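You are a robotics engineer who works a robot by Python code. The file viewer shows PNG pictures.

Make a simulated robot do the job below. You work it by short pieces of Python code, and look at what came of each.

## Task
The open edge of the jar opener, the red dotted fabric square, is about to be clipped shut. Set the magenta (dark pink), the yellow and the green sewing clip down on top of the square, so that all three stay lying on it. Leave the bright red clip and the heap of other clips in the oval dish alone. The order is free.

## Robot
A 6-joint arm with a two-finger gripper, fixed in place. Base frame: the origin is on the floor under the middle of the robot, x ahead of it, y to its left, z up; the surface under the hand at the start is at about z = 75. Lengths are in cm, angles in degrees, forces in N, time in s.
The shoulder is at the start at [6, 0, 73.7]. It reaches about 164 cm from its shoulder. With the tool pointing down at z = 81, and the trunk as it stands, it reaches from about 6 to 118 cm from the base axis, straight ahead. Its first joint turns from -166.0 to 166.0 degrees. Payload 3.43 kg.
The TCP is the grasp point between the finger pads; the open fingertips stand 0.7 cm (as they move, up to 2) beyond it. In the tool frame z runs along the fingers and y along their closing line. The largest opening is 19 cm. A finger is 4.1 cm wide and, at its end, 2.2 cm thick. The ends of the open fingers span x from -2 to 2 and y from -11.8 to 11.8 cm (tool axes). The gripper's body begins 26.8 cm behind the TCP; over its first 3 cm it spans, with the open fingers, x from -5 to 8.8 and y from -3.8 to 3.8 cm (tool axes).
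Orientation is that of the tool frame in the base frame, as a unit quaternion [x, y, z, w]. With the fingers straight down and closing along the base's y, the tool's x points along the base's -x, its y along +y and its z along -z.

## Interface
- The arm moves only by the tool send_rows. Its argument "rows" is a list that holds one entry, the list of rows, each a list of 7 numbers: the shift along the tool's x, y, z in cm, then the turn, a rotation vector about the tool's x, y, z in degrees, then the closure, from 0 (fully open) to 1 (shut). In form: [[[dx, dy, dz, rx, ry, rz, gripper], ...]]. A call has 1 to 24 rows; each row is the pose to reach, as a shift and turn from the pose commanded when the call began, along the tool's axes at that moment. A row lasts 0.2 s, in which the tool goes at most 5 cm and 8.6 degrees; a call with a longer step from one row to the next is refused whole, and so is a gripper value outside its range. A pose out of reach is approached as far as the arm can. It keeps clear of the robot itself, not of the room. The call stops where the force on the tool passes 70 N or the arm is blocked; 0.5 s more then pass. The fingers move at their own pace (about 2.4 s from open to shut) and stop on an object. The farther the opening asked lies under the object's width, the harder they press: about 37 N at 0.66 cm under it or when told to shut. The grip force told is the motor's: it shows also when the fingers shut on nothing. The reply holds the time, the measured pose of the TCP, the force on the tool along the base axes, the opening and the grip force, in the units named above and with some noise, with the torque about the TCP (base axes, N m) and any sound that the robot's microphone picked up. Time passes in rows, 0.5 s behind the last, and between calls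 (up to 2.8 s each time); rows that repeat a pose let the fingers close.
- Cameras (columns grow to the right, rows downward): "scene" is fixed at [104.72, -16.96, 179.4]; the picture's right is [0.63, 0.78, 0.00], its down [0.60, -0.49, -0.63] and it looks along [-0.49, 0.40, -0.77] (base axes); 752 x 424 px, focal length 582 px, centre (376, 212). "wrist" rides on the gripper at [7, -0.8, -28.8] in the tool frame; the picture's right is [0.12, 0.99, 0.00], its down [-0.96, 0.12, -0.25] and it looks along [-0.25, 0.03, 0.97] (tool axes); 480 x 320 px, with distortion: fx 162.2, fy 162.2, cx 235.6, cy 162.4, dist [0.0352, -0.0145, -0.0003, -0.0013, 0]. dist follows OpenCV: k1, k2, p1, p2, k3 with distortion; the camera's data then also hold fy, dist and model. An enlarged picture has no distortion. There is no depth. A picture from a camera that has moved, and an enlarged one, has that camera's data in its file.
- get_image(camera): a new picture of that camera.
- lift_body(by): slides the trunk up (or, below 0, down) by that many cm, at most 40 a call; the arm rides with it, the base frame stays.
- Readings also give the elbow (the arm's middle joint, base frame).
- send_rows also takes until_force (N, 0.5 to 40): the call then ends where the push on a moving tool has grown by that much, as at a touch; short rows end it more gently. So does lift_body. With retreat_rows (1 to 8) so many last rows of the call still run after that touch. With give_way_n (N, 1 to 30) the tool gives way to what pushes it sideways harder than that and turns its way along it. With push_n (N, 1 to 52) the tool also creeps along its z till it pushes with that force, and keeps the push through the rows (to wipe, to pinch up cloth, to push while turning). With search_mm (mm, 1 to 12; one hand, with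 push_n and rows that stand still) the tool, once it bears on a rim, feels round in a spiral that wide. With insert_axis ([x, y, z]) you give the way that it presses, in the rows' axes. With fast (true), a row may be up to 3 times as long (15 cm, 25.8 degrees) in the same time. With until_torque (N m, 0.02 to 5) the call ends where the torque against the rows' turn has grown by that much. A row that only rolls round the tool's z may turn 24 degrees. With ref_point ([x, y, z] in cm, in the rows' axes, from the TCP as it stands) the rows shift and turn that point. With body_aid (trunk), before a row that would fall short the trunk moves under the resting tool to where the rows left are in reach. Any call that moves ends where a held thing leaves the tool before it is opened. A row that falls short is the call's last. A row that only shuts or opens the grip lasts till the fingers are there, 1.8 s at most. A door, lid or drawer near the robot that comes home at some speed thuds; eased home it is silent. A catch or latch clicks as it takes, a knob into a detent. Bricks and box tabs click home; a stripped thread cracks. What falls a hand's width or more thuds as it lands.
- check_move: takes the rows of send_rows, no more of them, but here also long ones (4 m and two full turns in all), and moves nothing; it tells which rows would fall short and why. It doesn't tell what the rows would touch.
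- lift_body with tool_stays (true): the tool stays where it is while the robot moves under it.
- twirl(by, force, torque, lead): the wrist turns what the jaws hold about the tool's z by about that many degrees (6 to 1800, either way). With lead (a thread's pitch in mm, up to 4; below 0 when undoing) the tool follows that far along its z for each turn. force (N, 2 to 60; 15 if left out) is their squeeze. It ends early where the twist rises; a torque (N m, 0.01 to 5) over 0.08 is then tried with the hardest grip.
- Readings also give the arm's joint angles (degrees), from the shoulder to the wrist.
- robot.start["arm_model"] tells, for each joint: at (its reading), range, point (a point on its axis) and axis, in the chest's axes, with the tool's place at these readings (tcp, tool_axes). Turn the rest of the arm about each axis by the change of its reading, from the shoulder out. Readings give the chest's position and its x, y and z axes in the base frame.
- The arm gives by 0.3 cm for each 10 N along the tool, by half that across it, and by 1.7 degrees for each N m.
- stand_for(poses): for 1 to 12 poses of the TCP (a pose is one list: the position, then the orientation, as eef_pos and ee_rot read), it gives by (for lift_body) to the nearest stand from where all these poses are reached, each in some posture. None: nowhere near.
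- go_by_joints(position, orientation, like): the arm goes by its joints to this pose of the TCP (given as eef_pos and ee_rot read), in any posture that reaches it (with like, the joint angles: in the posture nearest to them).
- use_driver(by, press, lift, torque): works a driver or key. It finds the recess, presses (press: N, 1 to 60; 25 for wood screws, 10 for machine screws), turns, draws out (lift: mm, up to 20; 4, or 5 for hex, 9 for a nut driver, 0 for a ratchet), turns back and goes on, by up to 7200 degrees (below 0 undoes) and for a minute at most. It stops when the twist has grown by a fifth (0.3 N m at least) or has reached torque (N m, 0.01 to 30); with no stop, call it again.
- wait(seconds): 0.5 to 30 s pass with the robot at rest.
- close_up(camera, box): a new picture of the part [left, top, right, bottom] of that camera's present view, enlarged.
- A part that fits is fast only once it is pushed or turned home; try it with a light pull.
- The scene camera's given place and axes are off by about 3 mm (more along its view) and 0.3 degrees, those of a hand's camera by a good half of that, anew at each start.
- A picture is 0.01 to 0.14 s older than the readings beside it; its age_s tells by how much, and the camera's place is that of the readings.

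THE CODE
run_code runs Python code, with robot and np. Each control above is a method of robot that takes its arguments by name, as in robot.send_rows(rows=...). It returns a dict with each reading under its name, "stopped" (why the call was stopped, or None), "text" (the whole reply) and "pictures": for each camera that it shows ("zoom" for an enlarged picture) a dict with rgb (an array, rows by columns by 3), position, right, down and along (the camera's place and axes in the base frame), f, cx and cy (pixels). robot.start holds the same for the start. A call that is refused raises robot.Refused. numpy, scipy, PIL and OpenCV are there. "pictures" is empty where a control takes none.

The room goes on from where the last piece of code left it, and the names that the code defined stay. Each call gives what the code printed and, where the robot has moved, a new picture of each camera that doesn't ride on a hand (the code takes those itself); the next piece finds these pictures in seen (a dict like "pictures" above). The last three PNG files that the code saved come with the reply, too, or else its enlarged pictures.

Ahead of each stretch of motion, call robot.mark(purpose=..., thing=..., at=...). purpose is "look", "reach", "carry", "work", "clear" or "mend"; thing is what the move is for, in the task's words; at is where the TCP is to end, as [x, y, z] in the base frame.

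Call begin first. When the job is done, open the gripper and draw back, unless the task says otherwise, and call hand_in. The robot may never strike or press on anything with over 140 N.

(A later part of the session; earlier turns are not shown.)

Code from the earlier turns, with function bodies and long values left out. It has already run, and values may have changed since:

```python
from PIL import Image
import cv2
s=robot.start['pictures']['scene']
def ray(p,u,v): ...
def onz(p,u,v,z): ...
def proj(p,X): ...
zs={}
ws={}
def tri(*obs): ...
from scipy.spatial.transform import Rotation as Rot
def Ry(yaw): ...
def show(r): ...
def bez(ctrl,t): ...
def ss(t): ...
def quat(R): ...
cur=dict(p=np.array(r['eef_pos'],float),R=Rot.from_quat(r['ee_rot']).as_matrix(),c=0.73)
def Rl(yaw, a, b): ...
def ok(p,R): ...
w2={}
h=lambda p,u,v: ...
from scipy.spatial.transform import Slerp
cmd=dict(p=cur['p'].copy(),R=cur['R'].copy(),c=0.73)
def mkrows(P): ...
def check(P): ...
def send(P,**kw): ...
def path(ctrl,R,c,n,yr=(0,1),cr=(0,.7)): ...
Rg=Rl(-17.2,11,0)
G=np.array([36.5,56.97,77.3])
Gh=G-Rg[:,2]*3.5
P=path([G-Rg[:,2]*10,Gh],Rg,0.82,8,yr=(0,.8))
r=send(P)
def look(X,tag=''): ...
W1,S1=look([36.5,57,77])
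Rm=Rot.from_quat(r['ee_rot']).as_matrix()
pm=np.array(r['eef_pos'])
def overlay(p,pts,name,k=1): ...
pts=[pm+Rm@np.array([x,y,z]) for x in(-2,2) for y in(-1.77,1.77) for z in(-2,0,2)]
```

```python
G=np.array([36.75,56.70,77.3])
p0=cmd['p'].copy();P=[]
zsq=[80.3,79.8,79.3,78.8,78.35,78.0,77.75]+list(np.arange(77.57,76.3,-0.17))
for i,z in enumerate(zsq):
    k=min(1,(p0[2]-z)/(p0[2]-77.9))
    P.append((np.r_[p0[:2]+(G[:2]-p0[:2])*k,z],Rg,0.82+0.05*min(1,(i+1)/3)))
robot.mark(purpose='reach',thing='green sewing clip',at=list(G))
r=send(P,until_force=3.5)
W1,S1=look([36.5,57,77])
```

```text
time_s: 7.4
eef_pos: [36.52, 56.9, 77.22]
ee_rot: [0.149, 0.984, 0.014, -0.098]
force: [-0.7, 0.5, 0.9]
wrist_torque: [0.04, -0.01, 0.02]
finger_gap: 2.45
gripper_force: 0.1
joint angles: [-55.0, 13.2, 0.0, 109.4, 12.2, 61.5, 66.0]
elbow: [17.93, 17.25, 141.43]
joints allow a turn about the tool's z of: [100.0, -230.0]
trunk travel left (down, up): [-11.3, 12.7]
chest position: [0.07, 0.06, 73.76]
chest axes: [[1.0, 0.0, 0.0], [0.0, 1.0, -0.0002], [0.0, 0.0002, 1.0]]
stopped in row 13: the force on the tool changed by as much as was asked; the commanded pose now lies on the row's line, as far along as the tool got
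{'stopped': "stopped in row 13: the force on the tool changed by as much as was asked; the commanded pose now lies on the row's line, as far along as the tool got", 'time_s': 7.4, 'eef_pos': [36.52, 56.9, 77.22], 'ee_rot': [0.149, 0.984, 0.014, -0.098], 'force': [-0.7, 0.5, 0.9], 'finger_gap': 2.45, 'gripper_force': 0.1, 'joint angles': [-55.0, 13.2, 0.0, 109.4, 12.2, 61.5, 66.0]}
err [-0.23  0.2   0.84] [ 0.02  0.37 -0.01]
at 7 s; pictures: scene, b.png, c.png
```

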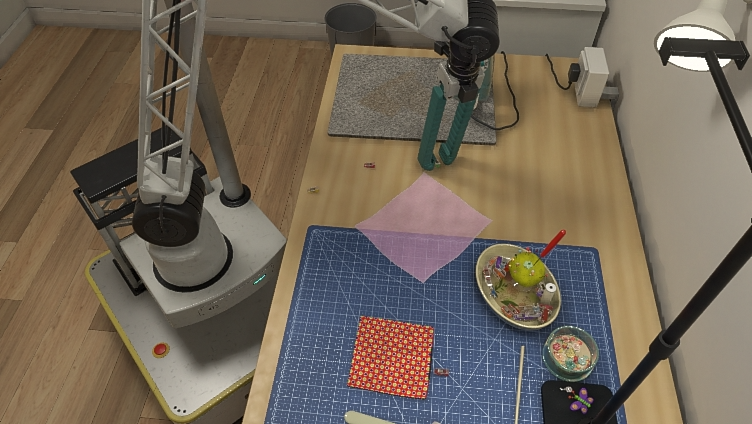

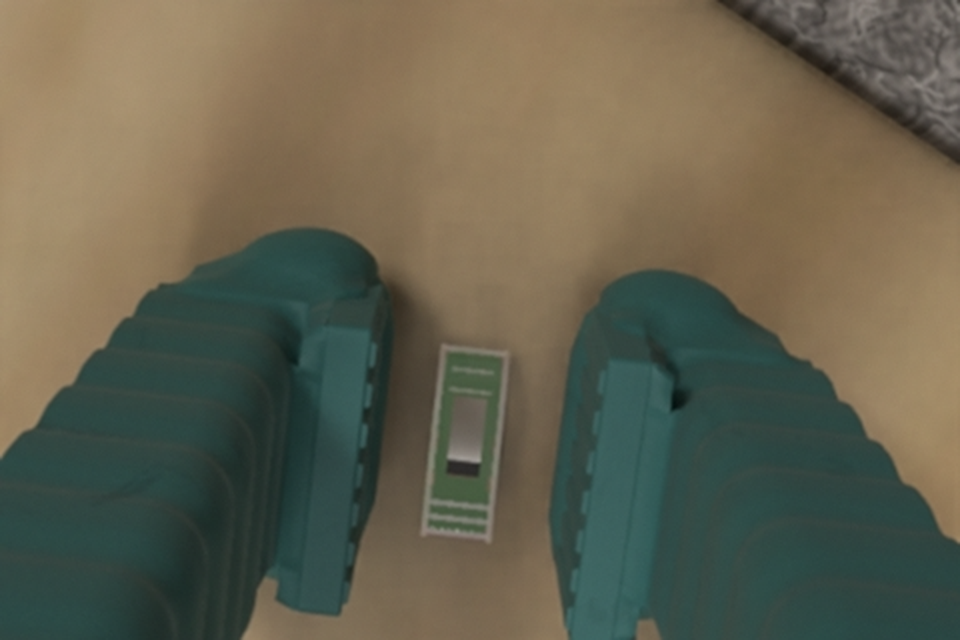

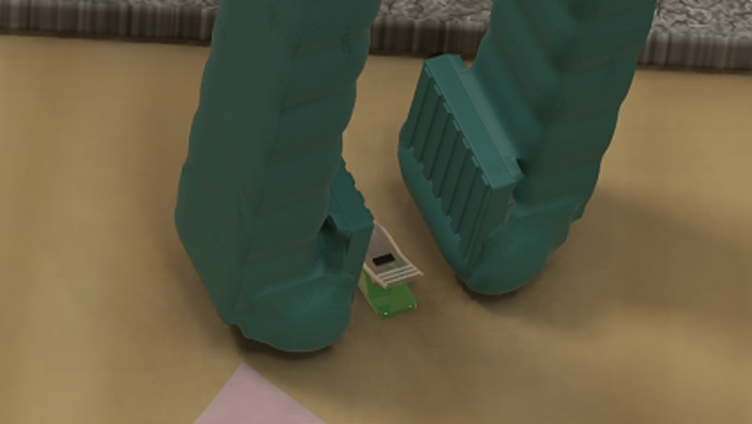

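```python
cmd['p']=np.array([G[0],G[1],77.18])
robot.mark(purpose='reach',thing='green sewing clip',at=[G[0],G[1],77.25])
p=cmd['p']+[0,0,0.07]
r=send([(p,Rg,0.91),(p,Rg,0.945),(p,Rg,0.973)])
W1,S1=look([36.5,57,77])
```

```text
{'stopped': None, 'time_s': 9.1, 'eef_pos': [36.47, 56.79, 77.32], 'ee_rot': [0.151, 0.983, 0.016, -0.101], 'force': [0.7, -0.3, -0.1], 'finger_gap': 0.9, 'gripper_force': 21.1, 'joint angles': [-54.7, 13.3, 0.0, 109.3, 12.7, 61.7, 65.5]}
err [-0.28  0.09  0.07] [ 0.27  0.69 -0.27]
at 9 s; pictures: scene, b.png, c.png
```

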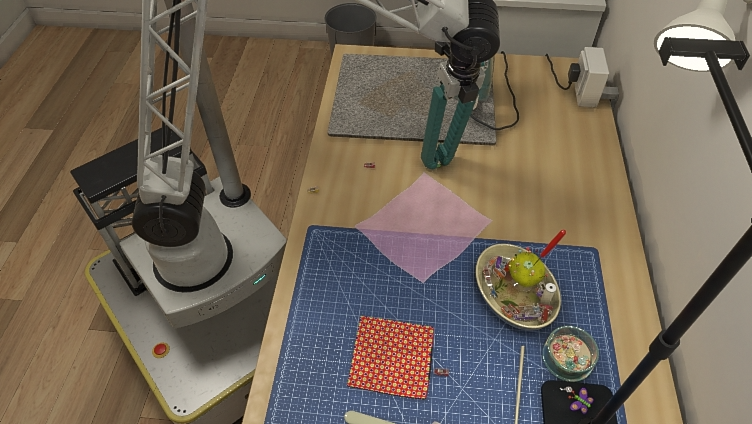

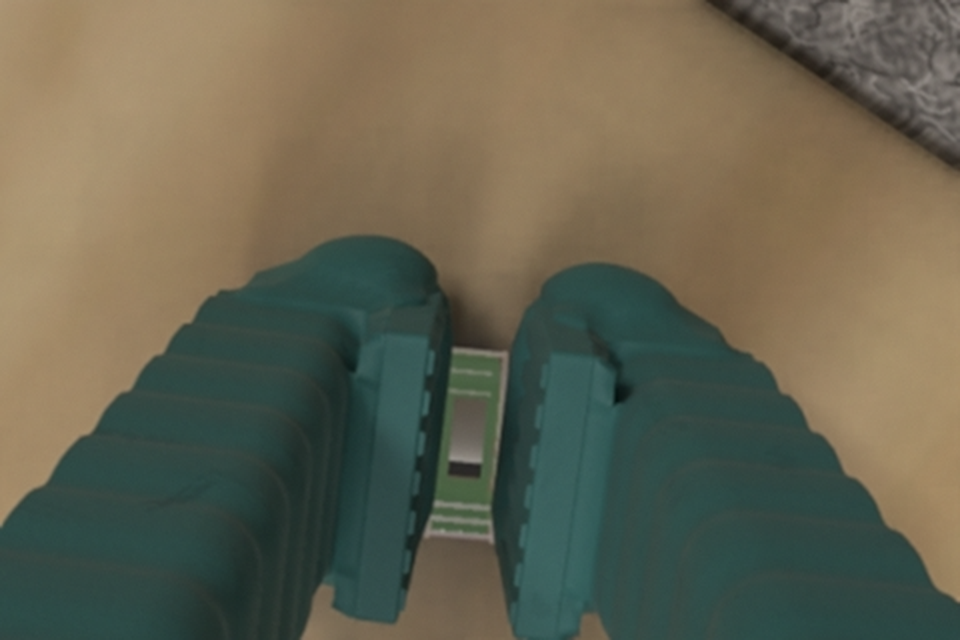

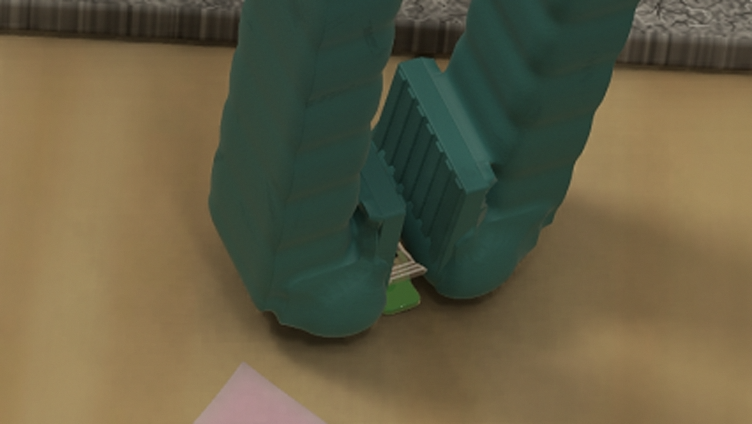

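```python
Wstart=dict(position=np.array([58.7,44.91,131.18]),right=np.array([-.121,.9927,-.0003]),down=np.array([.9618,.1174,.2472]),along=np.array([.2455,.0296,-.9689]),f=162.2,fy=162.2,cx=235.6,cy=162.4,dist=np.array([0.0352,-0.0145,-0.0003,-0.0013,0]))
print('lamp head',tri((s,690,45),(Wstart,485,305)),'lamp base',onz(Wstart,190,230,76),'roll end',onz(Wstart,128,186,78),onz(Wstart,40,178,78))
c1=onz(ws['sq'],214,38,75.6);c4=onz(ws['sq'],79,148,75.6);c3=onz(ws['sq'],202,294,75.6)
C=(c1+c3)/2;print(c1,c4,c3,C)
U=(c3-c4)/np.linalg.norm(c3-c4);V=(c4-c1)/np.linalg.norm(c4-c1);print(U,V)
TG=C-2.7*U;TM=C+1.5*U+3.0*V;TY=C+1.5*U-3.0*V
print(TG,TM,TY)
Rg2=Rl(-46,11,0)
p0=cmd['p']
P=path([p0+[0,0,14],[TG[0]-3,TG[1]+6,93],[TG[0],TG[1],80]],Rg2,0.973,22,yr=(.1,.9))
print(check(P));print(np.array([q[0] for q in P]))
w=robot.get_image(camera='wrist')['pictures']['wrist'];Image.fromarray(w['rgb']).resize((960,640),Image.LANCZOS).save('w.png')
```

```text
lamp head (array([ 73.62,  74.24, 120.86]), [1.72, 1.72]) lamp base [101.79  32.28  76.  ] roll end [85.06 10.6  78.  ] [ 85.62 -18.48  78.  ]
[58.5  16.03 75.6 ] [68.14  5.34 75.6 ] [79.11 14.8  75.6 ] [68.81 15.42 75.6 ]
[0.76 0.65 0.  ] [ 0.67 -0.74  0.  ]
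[66.76 13.65 75.6 ] [71.95 14.17 75.6 ] [67.93 18.62 75.6 ]
every row is in reach
[[36.76 56.69 77.61]
 [36.84 56.57 78.63]
 [37.18 56.12 80.16]
 [37.92 55.09 81.93]
 [39.11 53.46 83.64]
 [40.66 51.31 85.14]
 [42.51 48.75 86.39]
 [44.57 45.89 87.37]
 [46.78 42.81 88.1 ]
 [49.09 39.59 88.57]
 [51.44 36.28 88.8 ]
 [53.79 32.97 88.78]
 [56.09 29.71 88.51]
 [58.28 26.57 88.  ]
 [60.32 23.62 87.25]
 [62.15 20.94 86.27]
 [63.71 18.6  85.09]
 [64.96 16.68 83.77]
 [65.86 15.24 82.4 ]
 [66.41 14.3  81.18]
 [66.68 13.81 80.32]
 [66.76 13.65 80.  ]]
at 9 s; pictures: scene, w.png
```

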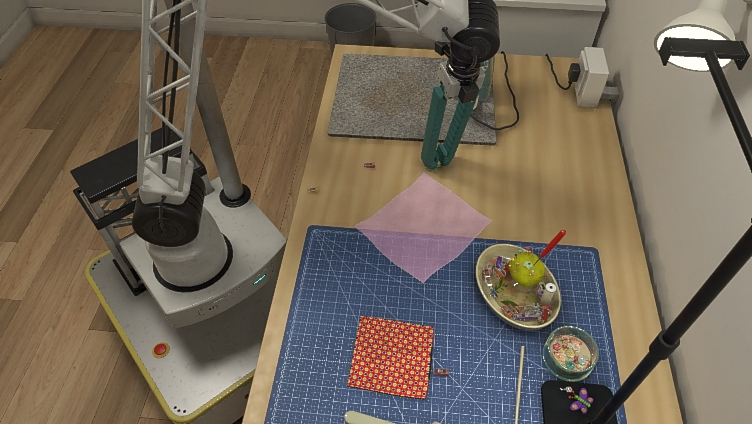

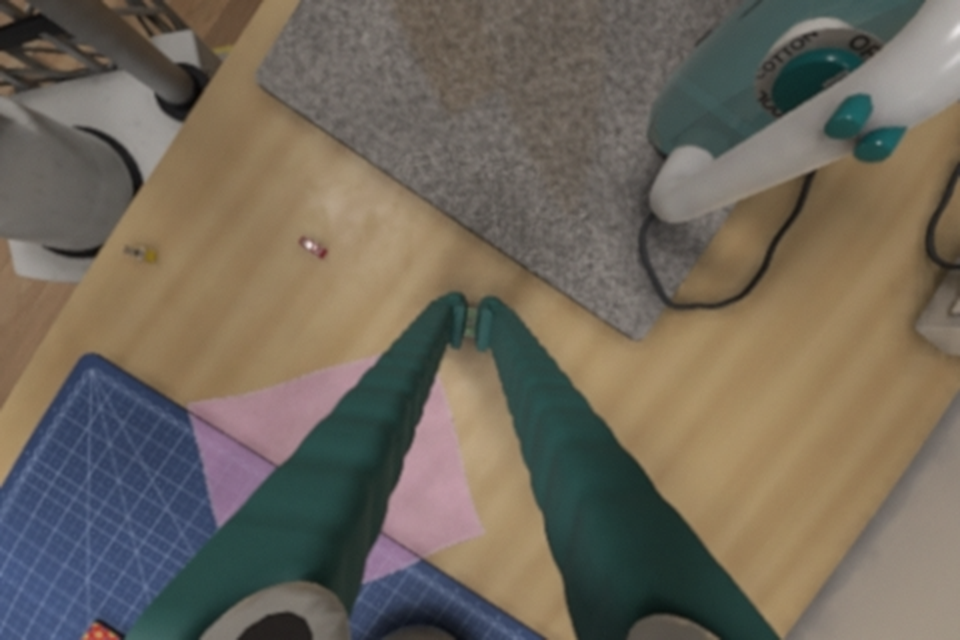

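```python
robot.mark(purpose='carry',thing='green sewing clip',at=[TG[0],TG[1],77.9])
r=send(P)
W1,S1=look([TG[0],TG[1],78])
WQ=robot.close_up(camera='wrist',box=[160,100,340,220])['pictures']['zoom'];Image.fromarray(WQ['rgb']).resize((960,640),Image.LANCZOS).save('a.png')
```

```text
{'stopped': None, 'time_s': 13.8, 'eef_pos': [66.53, 13.74, 79.67], 'ee_rot': [0.388, 0.916, 0.035, -0.095], 'force': [-0.2, -0.6, 0.4], 'finger_gap': 0.9, 'gripper_force': 27.8, 'joint angles': [-6.9, 12.7, 0.0, 107.1, 9.5, 67.9, 48.5]}
err [-0.23  0.09 -0.33] [0.06 0.82 0.14]
at 14 s; pictures: scene, b.png, c.png, a.png
```

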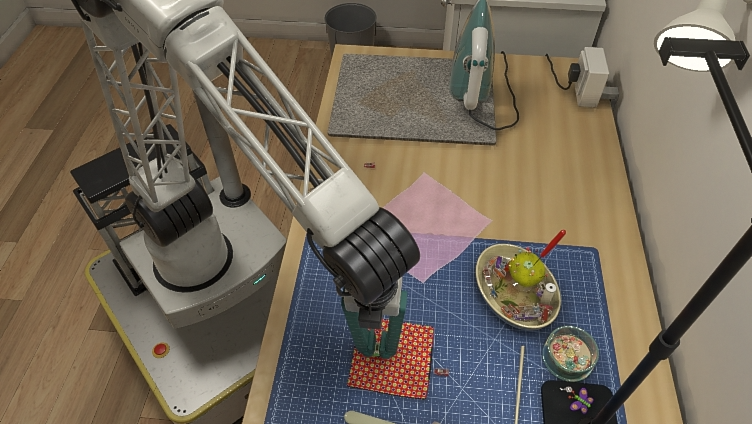

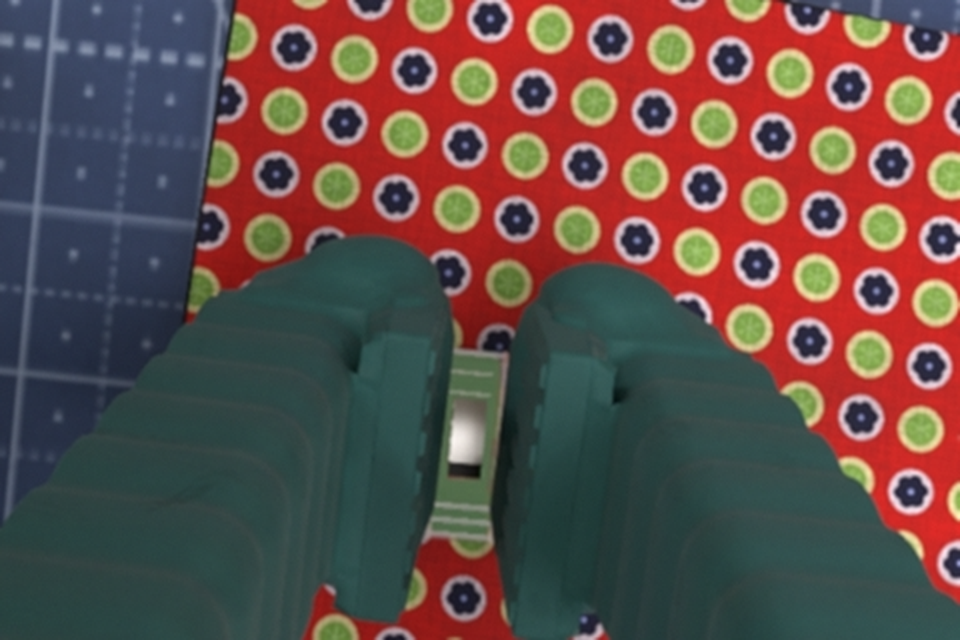

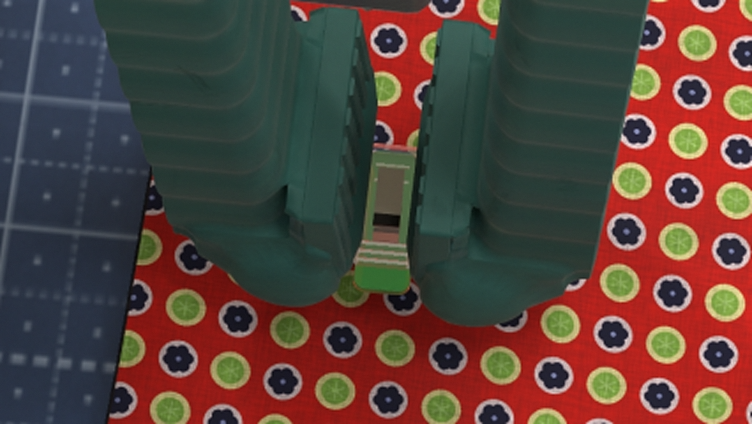

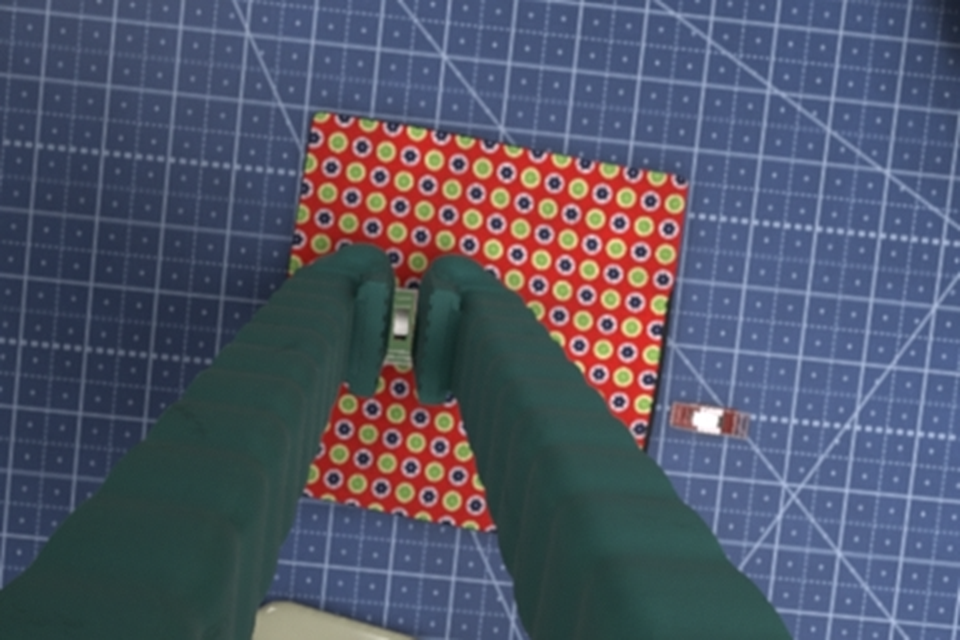

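```python
def lower(xy,zs_,c=None,f=3.5):
    p0=cmd['p'].copy();off=np.array(r['eef_pos'])-p0;P=[];c0=cmd['c'];c=c0 if c is None else c
    for i,z in enumerate(zs_):
        k=min(1,(i+1)/4)
        P.append((np.r_[p0[:2]+(np.array(xy)-p0[:2])*k,z],cmd['R'],c0+(c-c0)*min(1,(i+1)/3)))
    rr=send(P,until_force=f)
    if rr['stopped']: cmd['p']=np.r_[xy,rr['eef_pos'][2]-off[2]]
    return rr
robot.mark(purpose='carry',thing='green sewing clip',at=[TG[0],TG[1],78.0])
r=lower(TG[:2],[79.65,79.3,79.0]+list(np.arange(78.8,77.3,-0.17)))
W1,S1=look([TG[0],TG[1],77])
```

```text
time_s: 16.5
eef_pos: [66.3, 13.73, 77.74]
ee_rot: [0.391, 0.915, 0.035, -0.093]
force: [0.6, -0.6, 2.1]
wrist_torque: [0.02, 0.06, 0.0]
finger_gap: 0.9
gripper_force: 27.5
joint angles: [-7.0, 13.2, 0.0, 108.8, 9.6, 65.6, 48.7]
elbow: [26.61, 2.67, 141.64]
joints allow a turn about the tool's z of: [120.0, -220.0]
trunk travel left (down, up): [-11.3, 12.7]
chest position: [0.07, 0.05, 73.76]
chest axes: [[1.0, 0.0, 0.0], [0.0, 1.0, -0.0001], [0.0, 0.0001, 1.0]]
stopped in row 11: the force on the tool changed by as much as was asked; the commanded pose now lies on the row's line, as far along as the tool got
{'stopped': "stopped in row 11: the force on the tool changed by as much as was asked; the commanded pose now lies on the row's line, as far along as the tool got", 'time_s': 16.5, 'eef_pos': [66.3, 13.73, 77.74], 'ee_rot': [0.391, 0.915, 0.035, -0.093], 'force': [0.6, -0.6, 2.1], 'finger_gap': 0.9, 'gripper_force': 27.5, 'joint angles': [-7.0, 13.2, 0.0, 108.8, 9.6, 65.6, 48.7]}
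err [-0.46  0.08  0.3 ] [-0.06  0.63 -0.23]
at 17 s; pictures: scene, b.png, c.png
```

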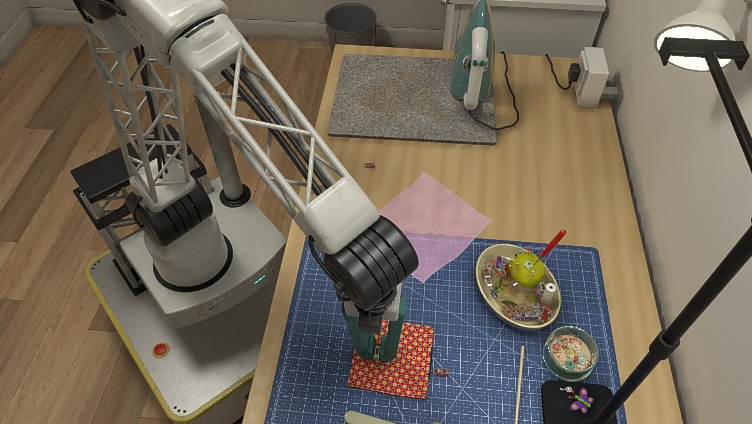

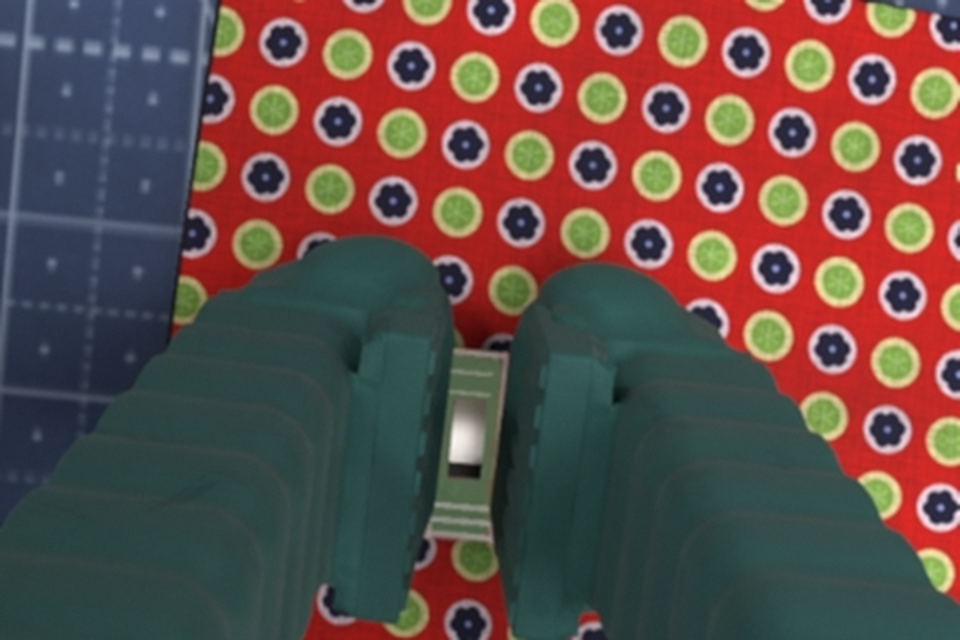

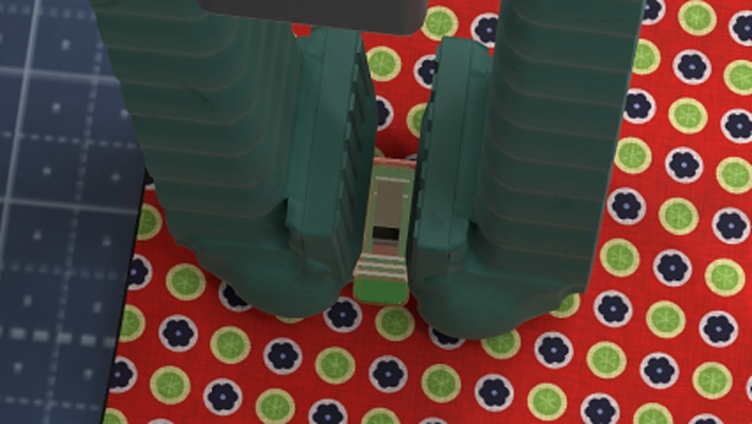

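```python
M=np.array([26.9,43.6,77.3])
for a,b in[(-10,0),(-12,0),(-13,0),(-15,0),(-18,0),(-10,2),(-12,2),(-14,2),(-8,3),(-10,3),(-12,3),(-5,4),(0,8)]:
    Rm_=Rl(45.1,a,b);p0=cmd['p']
    P=path([p0+[0,0,14],M-Rm_[:,2]*14+[5,-4,0],M-Rm_[:,2]*3.2],Rm_,0.82,22,yr=(.1,.9))
    out=[check(P)[:60]]
    for m in(0,.5,1,1.5):
        out.append(check(P+[(M+[-.7*m,.7*m,-.3],Rm_,.82)])[:12])
    print(a,b,out)
```

```text
-10 0 ['would fall short: row 20, 21, 22 (row 20: the arm would meet', 'would fall s', 'would fall s', 'would fall s', 'would fall s']
-12 0 ['would fall short: row 22 (row 22: the arm would meet the rob', 'would fall s', 'would fall s', 'would fall s', 'would fall s']
-13 0 ['every row is in reach', 'every row is', 'every row is', 'would fall s', 'would fall s']
-15 0 ['every row is in reach', 'every row is', 'every row is', 'every row is', 'would fall s']
-18 0 ['every row is in reach', 'every row is', 'every row is', 'every row is', 'every row is']
-10 2 ['every row is in reach', 'every row is', 'every row is', 'every row is', 'would fall s']
-12 2 ['every row is in reach', 'every row is', 'every row is', 'every row is', 'every row is']
-14 2 ['every row is in reach', 'every row is', 'every row is', 'every row is', 'every row is']
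-8 3 ['every row is in reach', 'every row is', 'every row is', 'every row is', 'every row is']
-10 3 ['every row is in reach', 'every row is', 'every row is', 'every row is', 'every row is']
-12 3 ['every row is in reach', 'every row is', 'every row is', 'every row is', 'every row is']
-5 4 ['every row is in reach', 'every row is', 'every row is', 'would fall s', 'would fall s']
0 8 ['every row is in reach', 'every row is', 'every row is', 'every row is', 'every row is']
at 17 s; pictures: scene
```

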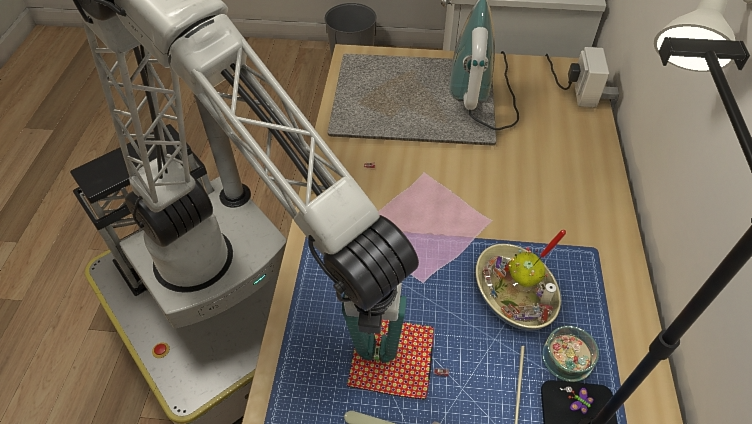

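```python
p=cmd['p']+[0,0,0.08]
robot.mark(purpose='clear',thing='green sewing clip',at=list(p))
r=send([(p,cmd['R'],0.93),(p,cmd['R'],0.865)])
assert r['finger_gap']>2
Rm_=Rl(45.1,-11,2);ax=np.array([np.cos(np.radians(45.1)),np.sin(np.radians(45.1)),0])
M=np.array([26.9,43.6,77.3])+0.2*ax
p0=cmd['p']
P=path([p0-cmd['R'][:,2]*12,p0+[-5,4,15],M-Rm_[:,2]*14+[4,-3,0],M-Rm_[:,2]*3.0],Rm_,0.84,23,yr=(.13,.93),cr=(.2,.6))
print(np.array([q[0] for q in P[:6]]))
robot.mark(purpose='reach',thing='magenta sewing clip',at=list(M))
r=send(P)
W1,S1=look([26.9,43.6,77])
Image.fromarray(robot.close_up(camera='scene',box=[320,305,500,406])['pictures']['zoom']['rgb']).save('a.png')
```

```text
{'stopped': None, 'time_s': 18.1, 'eef_pos': [66.47, 13.73, 77.82], 'ee_rot': [0.391, 0.915, 0.035, -0.093], 'force': [-0.8, 0.3, 1.0], 'finger_gap': 2.53, 'gripper_force': 0.1, 'joint angles': [-7.0, 13.3, 0.0, 108.6, 9.6, 65.6, 48.8]}
err [-0.29  0.08 -0.33] [-0.06  0.63 -0.23]
[[66.8  13.61 78.48]
 [66.9  13.5  79.42]
 [66.95 13.42 80.93]
 [66.74 13.52 82.93]
 [65.91 14.08 85.16]
 [64.22 15.26 87.11]]
{'stopped': None, 'time_s': 23.2, 'eef_pos': [26.5, 43.4, 80.23], 'ee_rot': [-0.377, 0.921, 0.054, 0.078], 'force': [-1.0, 0.3, 0.2], 'finger_gap': 2.83, 'gripper_force': 0.1, 'joint angles': [-66.3, -8.3, 0.0, 130.7, -2.5, 46.9, 23.3]}
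err [-0.21  0.14 -0.01] [-0.02  0.49 -0.35]
at 23 s; pictures: scene, b.png, c.png, a.png
```

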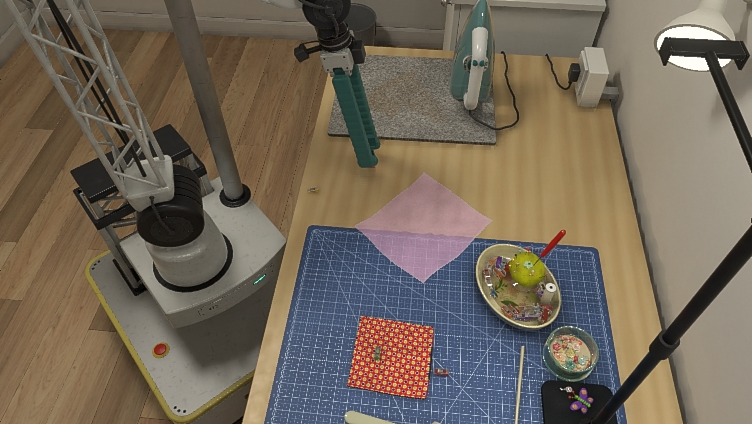

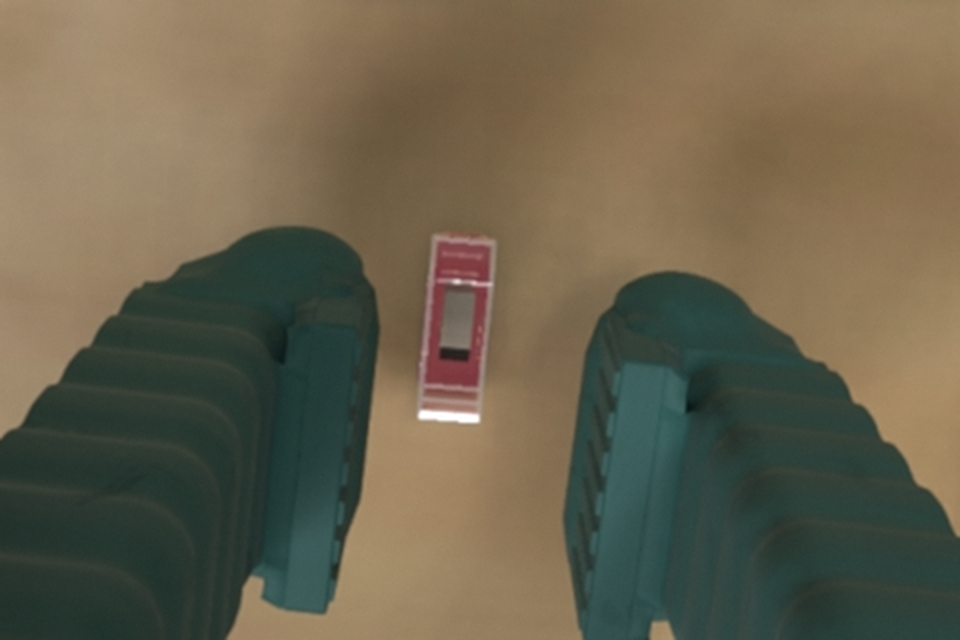

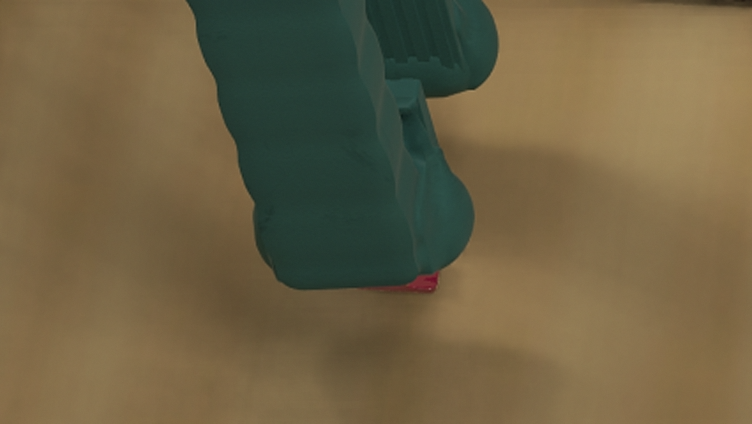

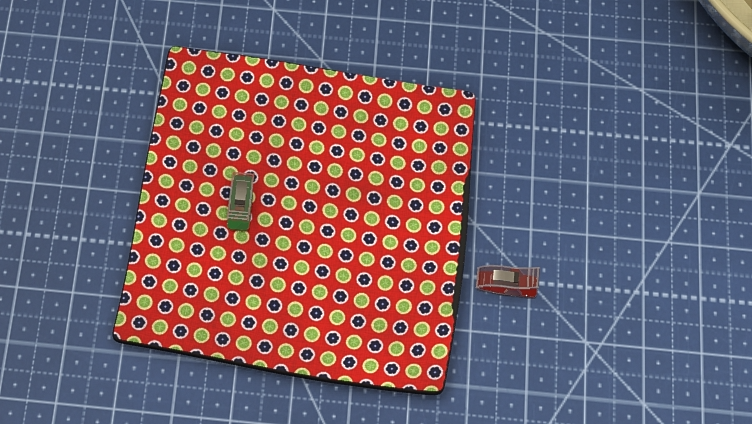

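```python
A=onz(*h(W1,465,235),75.3);B=onz(*h(W1,448,421),76.2);d=B-A;cm=(A+B)/2
print(cm,np.hypot(*d[:2]),np.degrees(np.arctan2(d[1],d[0])))
off=np.array(r['eef_pos'])-cmd['p']
tg=cm-0.1*Rm_[:,1]+0.1*ax-off;print(tg)
assert np.linalg.norm(tg[:2]-M[:2])<0.7
robot.mark(purpose='reach',thing='magenta sewing clip',at=[tg[0],tg[1],77.3])
r=lower(tg[:2],[79.8,79.3,78.8,78.35,78.0,77.75]+list(np.arange(77.57,76.6,-0.17)),c=0.87)
W1,S1=look([26.9,43.6,77])
```

```text
[26.75 43.52 75.75] 2.7611767710045614 45.67629364917049
[27.1  43.39 75.76]
time_s: 26.0
eef_pos: [26.79, 43.65, 77.4]
ee_rot: [-0.377, 0.921, 0.054, 0.078]
force: [-0.3, 0.5, 1.0]
wrist_torque: [-0.01, -0.01, -0.03]
finger_gap: 2.46
gripper_force: 0.0
joint angles: [-66.0, -6.8, 0.0, 133.1, -2.6, 42.9, 23.2]
elbow: [4.62, -3.49, 144.48]
joints allow a turn about the tool's z of: [150.0, -190.0]
trunk travel left (down, up): [-11.2, 12.8]
chest position: [0.07, 0.05, 73.77]
chest axes: [[1.0, 0.0, 0.0], [0.0, 1.0, -0.0001], [0.0, 0.0001, 1.0]]
stopped in row 12: the force on the tool changed by as much as was asked; the commanded pose now lies on the row's line, as far along as the tool got
{'stopped': "stopped in row 12: the force on the tool changed by as much as was asked; the commanded pose now lies on the row's line, as far along as the tool got", 'time_s': 26.0, 'eef_pos': [26.79, 43.65, 77.4], 'ee_rot': [-0.377, 0.921, 0.054, 0.078], 'force': [-0.3, 0.5, 1.0], 'finger_gap': 2.46, 'gripper_force': 0.0, 'joint angles': [-66.0, -6.8, 0.0, 133.1, -2.6, 42.9, 23.2]}
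err [-0.31  0.26  0.68] [-0.02  0.49 -0.35]
at 26 s; pictures: scene, b.png, c.png
```

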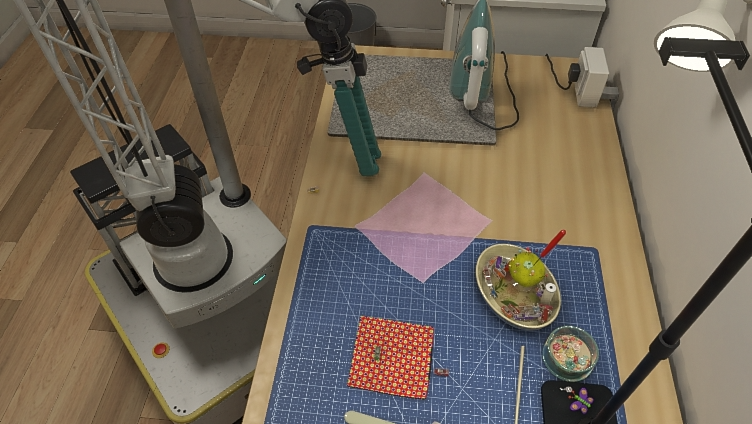

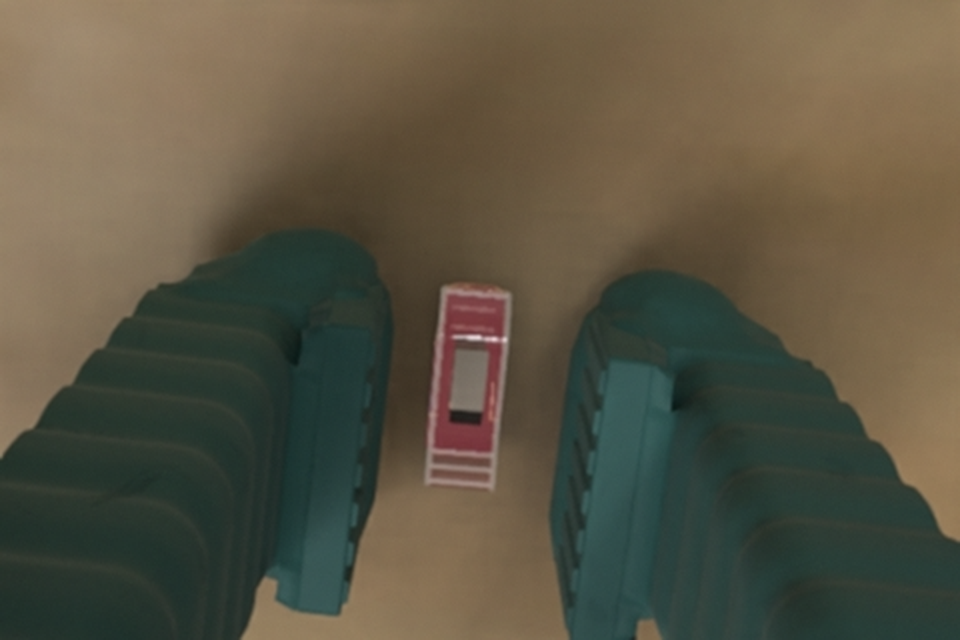

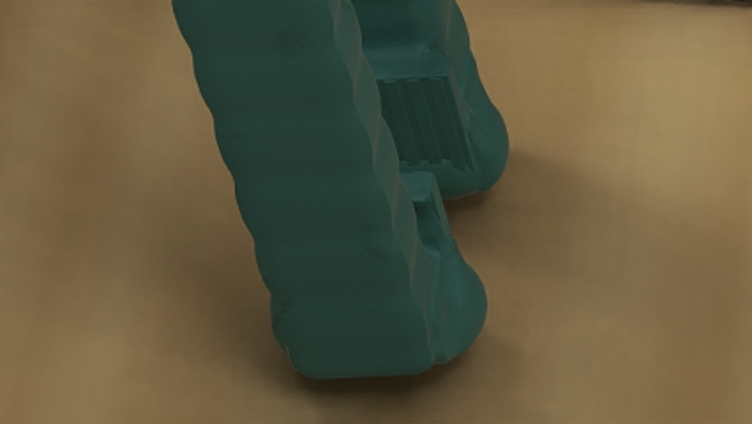

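```python
p=cmd['p']+[0,0,0.02]
robot.mark(purpose='reach',thing='magenta sewing clip',at=list(p))
r=send([(p,Rm_,0.91),(p,Rm_,0.945),(p,Rm_,0.973)])
W1,S1=look([26.9,43.6,77])
```

```text
{'stopped': None, 'time_s': 27.0, 'eef_pos': [26.79, 43.68, 77.37], 'ee_rot': [-0.38, 0.92, 0.054, 0.079], 'force': [0.0, -0.4, 0.7], 'finger_gap': 0.69, 'gripper_force': 14.5, 'joint angles': [-66.0, -6.7, 0.0, 133.1, -2.5, 42.9, 22.7]}
err [-0.31  0.29 -0.06] [0.   0.35 0.01]
at 27 s; pictures: scene, b.png, c.png
```

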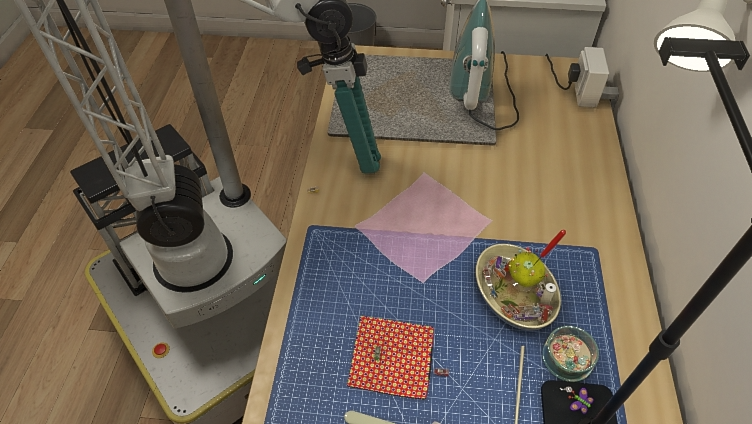

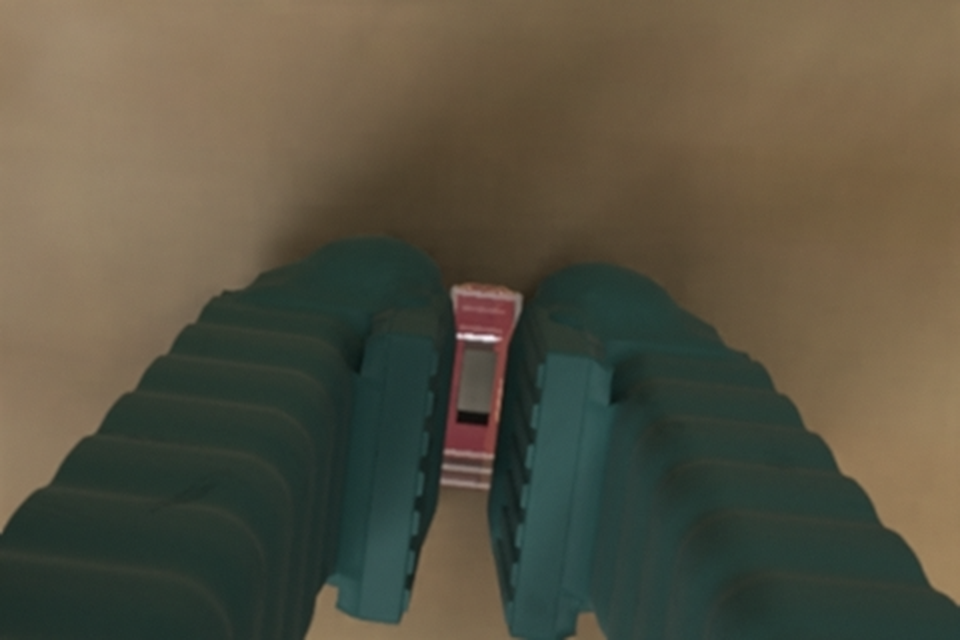

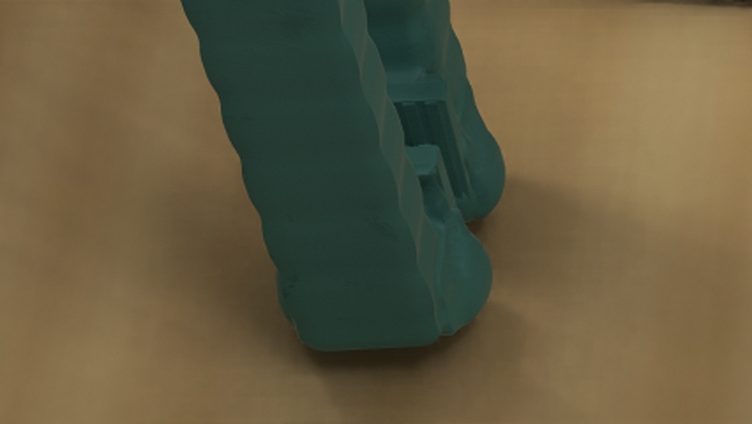

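```python
TM=C+2.0*U+3.0*V
robot.mark(purpose='carry',thing='magenta sewing clip',at=[TM[0],TM[1],77.9])
p0=cmd['p'].copy()
r=send([(p0+[0,0,dz],Rm_,0.973) for dz in(0.3,0.9,1.5)])
W1,S1=look([26.9,43.6,77])
```

```text
{'stopped': None, 'time_s': 27.9, 'eef_pos': [26.86, 43.6, 78.67], 'ee_rot': [-0.38, 0.92, 0.054, 0.079], 'force': [0.5, 0.7, 0.3], 'finger_gap': 0.69, 'gripper_force': 28.4, 'joint angles': [-66.0, -7.5, 0.0, 131.8, -2.4, 44.8, 22.7]}
err [-0.24  0.21 -0.26] [0.   0.35 0.01]
at 28 s; pictures: scene, b.png, c.png
```

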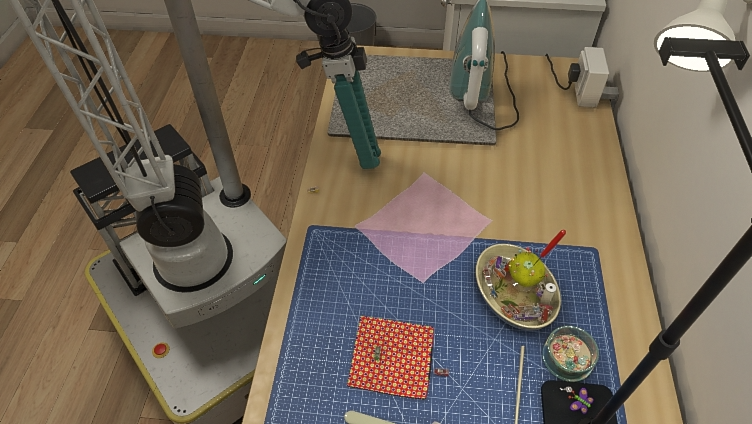

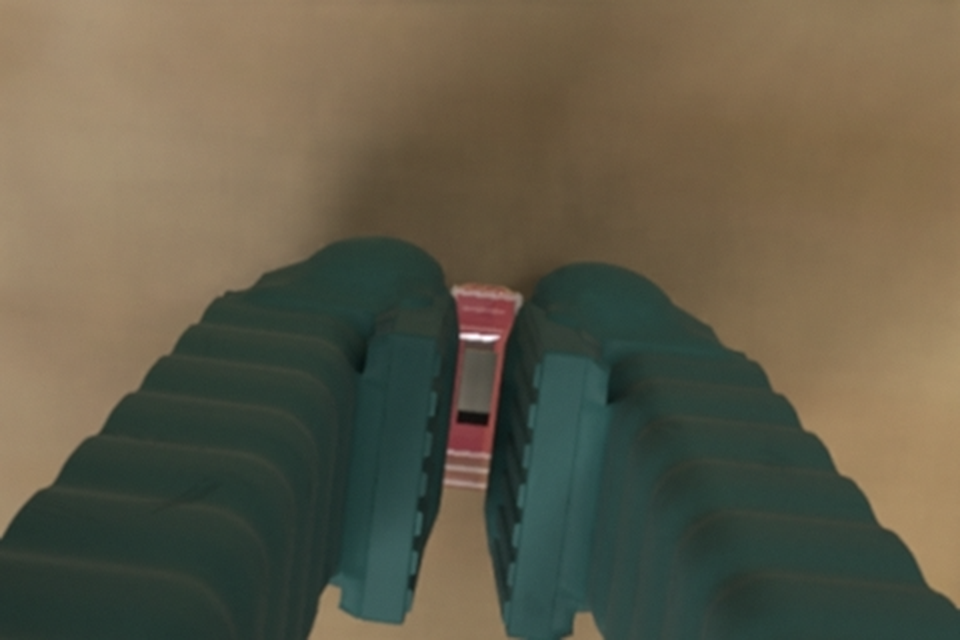

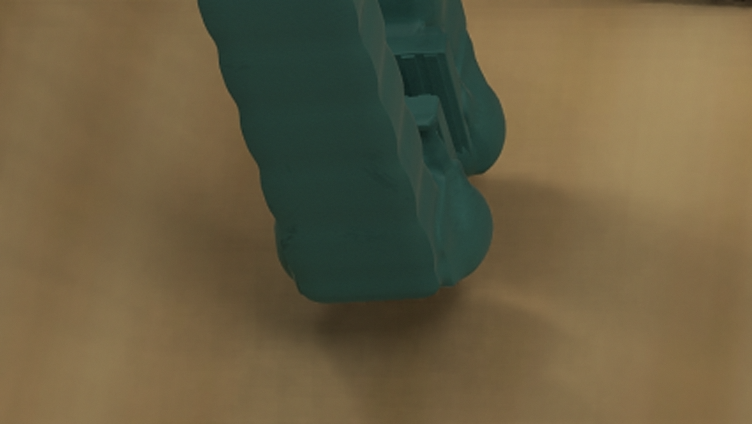

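```python
Rm2=Rl(41,-11,2);p0=cmd['p']
P=path([p0+[2,-1.5,8],[TM[0]-1.5,TM[1]+1,91],[TM[0],TM[1],79.8]],Rm2,0.973,20,yr=(.1,.9))
print(np.array([q[0] for q in P[-7:]]))
robot.mark(purpose='carry',thing='magenta sewing clip',at=[TM[0],TM[1],77.9])
r=send(P)
W1,S1=look([TM[0],TM[1],77])
WQ=robot.close_up(camera='wrist',box=[160,90,340,210])['pictures']['zoom'];Image.fromarray(WQ['rgb']).resize((960,640),Image.LANCZOS).save('a.png')
```

```text
[[63.73 19.97 85.79]
 [66.58 18.16 85.02]
 [68.97 16.64 83.98]
 [70.77 15.49 82.69]
 [71.85 14.81 81.3 ]
 [72.25 14.54 80.21]
 [72.33 14.49 79.8 ]]
{'stopped': None, 'time_s': 32.2, 'eef_pos': [71.96, 14.78, 79.12], 'ee_rot': [-0.347, 0.933, 0.053, 0.079], 'force': [0.1, -0.1, 0.3], 'finger_gap': 0.69, 'gripper_force': 28.3, 'joint angles': [-7.7, 9.2, 0.0, 112.7, 10.2, 51.1, -39.0]}
err [-0.37  0.29 -0.68] [0.15 0.63 0.05]
at 32 s; pictures: scene, b.png, c.png, a.png
```

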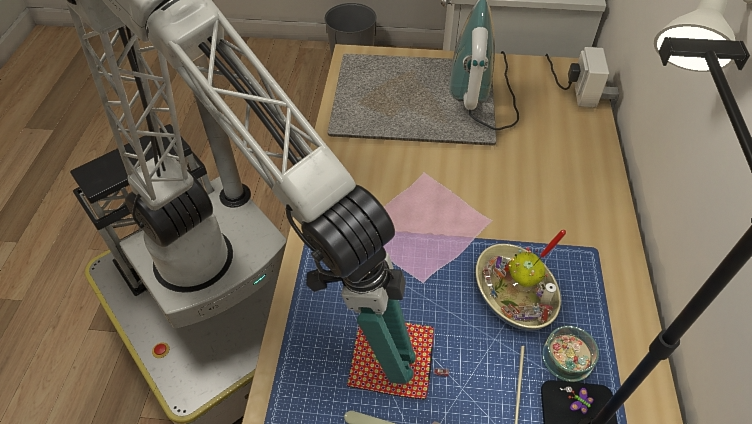

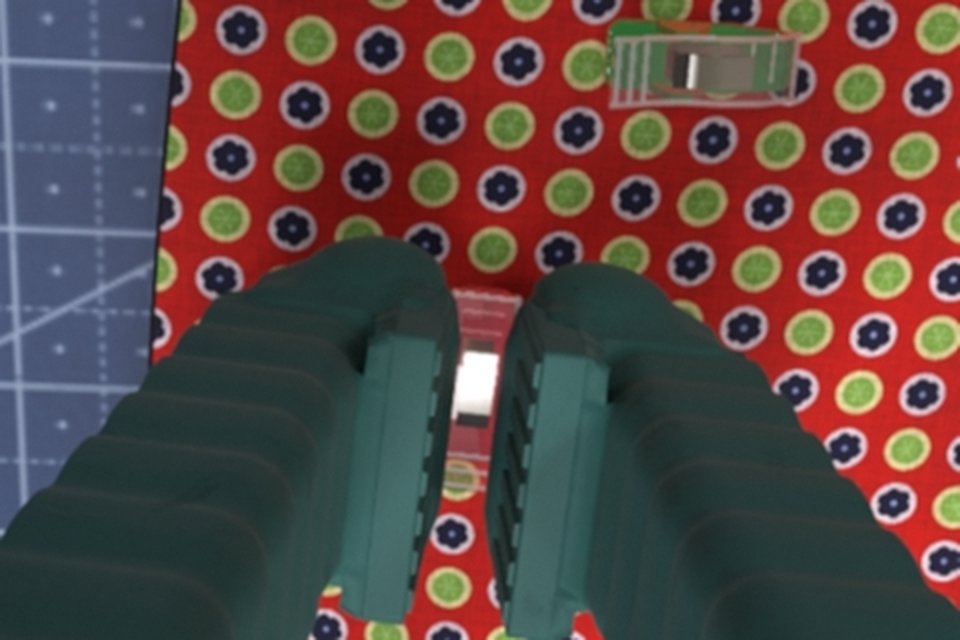

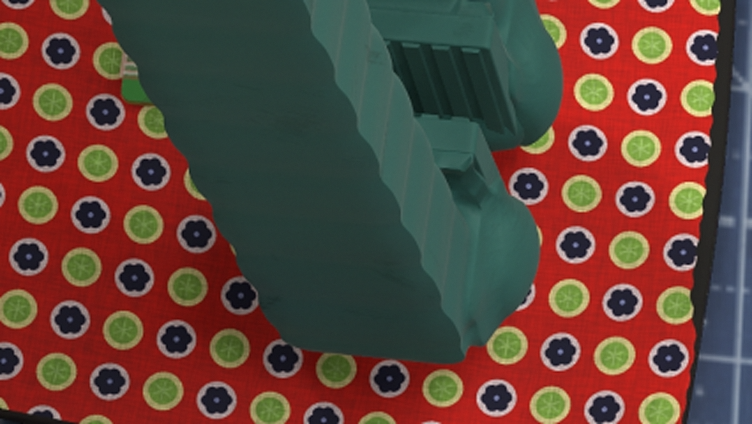

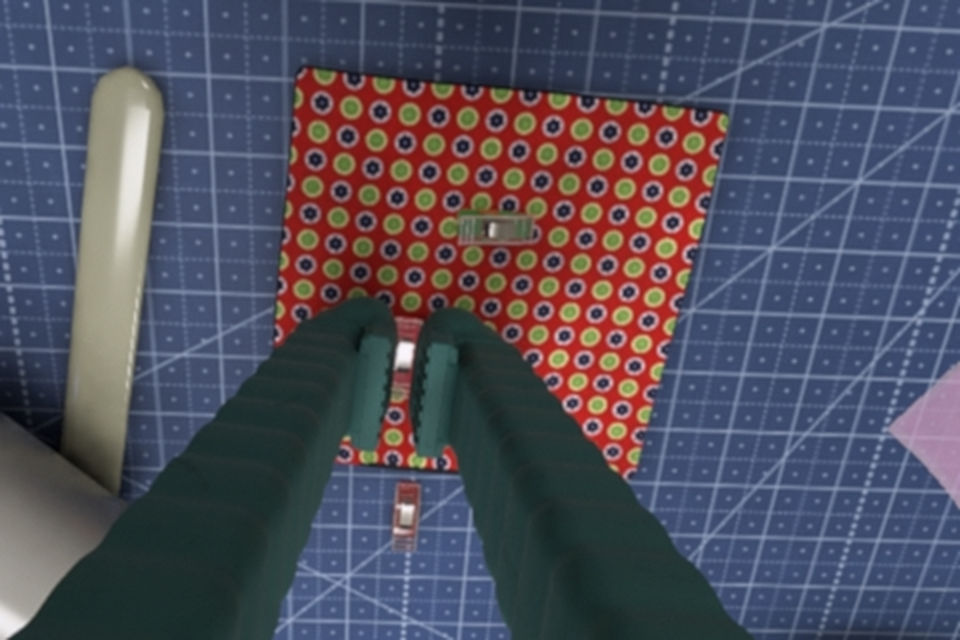

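```python
robot.mark(purpose='carry',thing='magenta sewing clip',at=[TM[0],TM[1],77.9])
r=lower(TM[:2],[79.5,79.2]+list(np.arange(79.0,77.8,-0.17)))
W1,S1=look([TM[0],TM[1],77])
```

```text
time_s: 34.6
eef_pos: [72.15, 14.63, 77.78]
ee_rot: [-0.347, 0.933, 0.053, 0.079]
force: [-0.1, 0.7, 3.2]
wrist_torque: [-0.01, 0.02, 0.0]
finger_gap: 0.69
gripper_force: 28.7
joint angles: [-7.7, 9.6, 0.0, 113.8, 10.3, 49.5, -39.3]
elbow: [22.17, 2.23, 142.7]
joints allow a turn about the tool's z of: [210.0, -130.0]
trunk travel left (down, up): [-11.3, 12.7]
chest position: [0.07, 0.05, 73.76]
chest axes: [[1.0, 0.0, 0.0], [0.0, 1.0, -0.0001], [0.0, 0.0001, 1.0]]
stopped in row 9: the force on the tool changed by as much as was asked; the commanded pose now lies on the row's line, as far along as the tool got
{'stopped': "stopped in row 9: the force on the tool changed by as much as was asked; the commanded pose now lies on the row's line, as far along as the tool got", 'time_s': 34.6, 'eef_pos': [72.15, 14.63, 77.78], 'ee_rot': [-0.347, 0.933, 0.053, 0.079], 'force': [-0.1, 0.7, 3.2], 'finger_gap': 0.69, 'gripper_force': 28.7, 'joint angles': [-7.7, 9.6, 0.0, 113.8, 10.3, 49.5, -39.3]}
err [-0.18  0.14 -0.03] [0.15 0.63 0.05]
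at 35 s; pictures: scene, b.png, c.png
```

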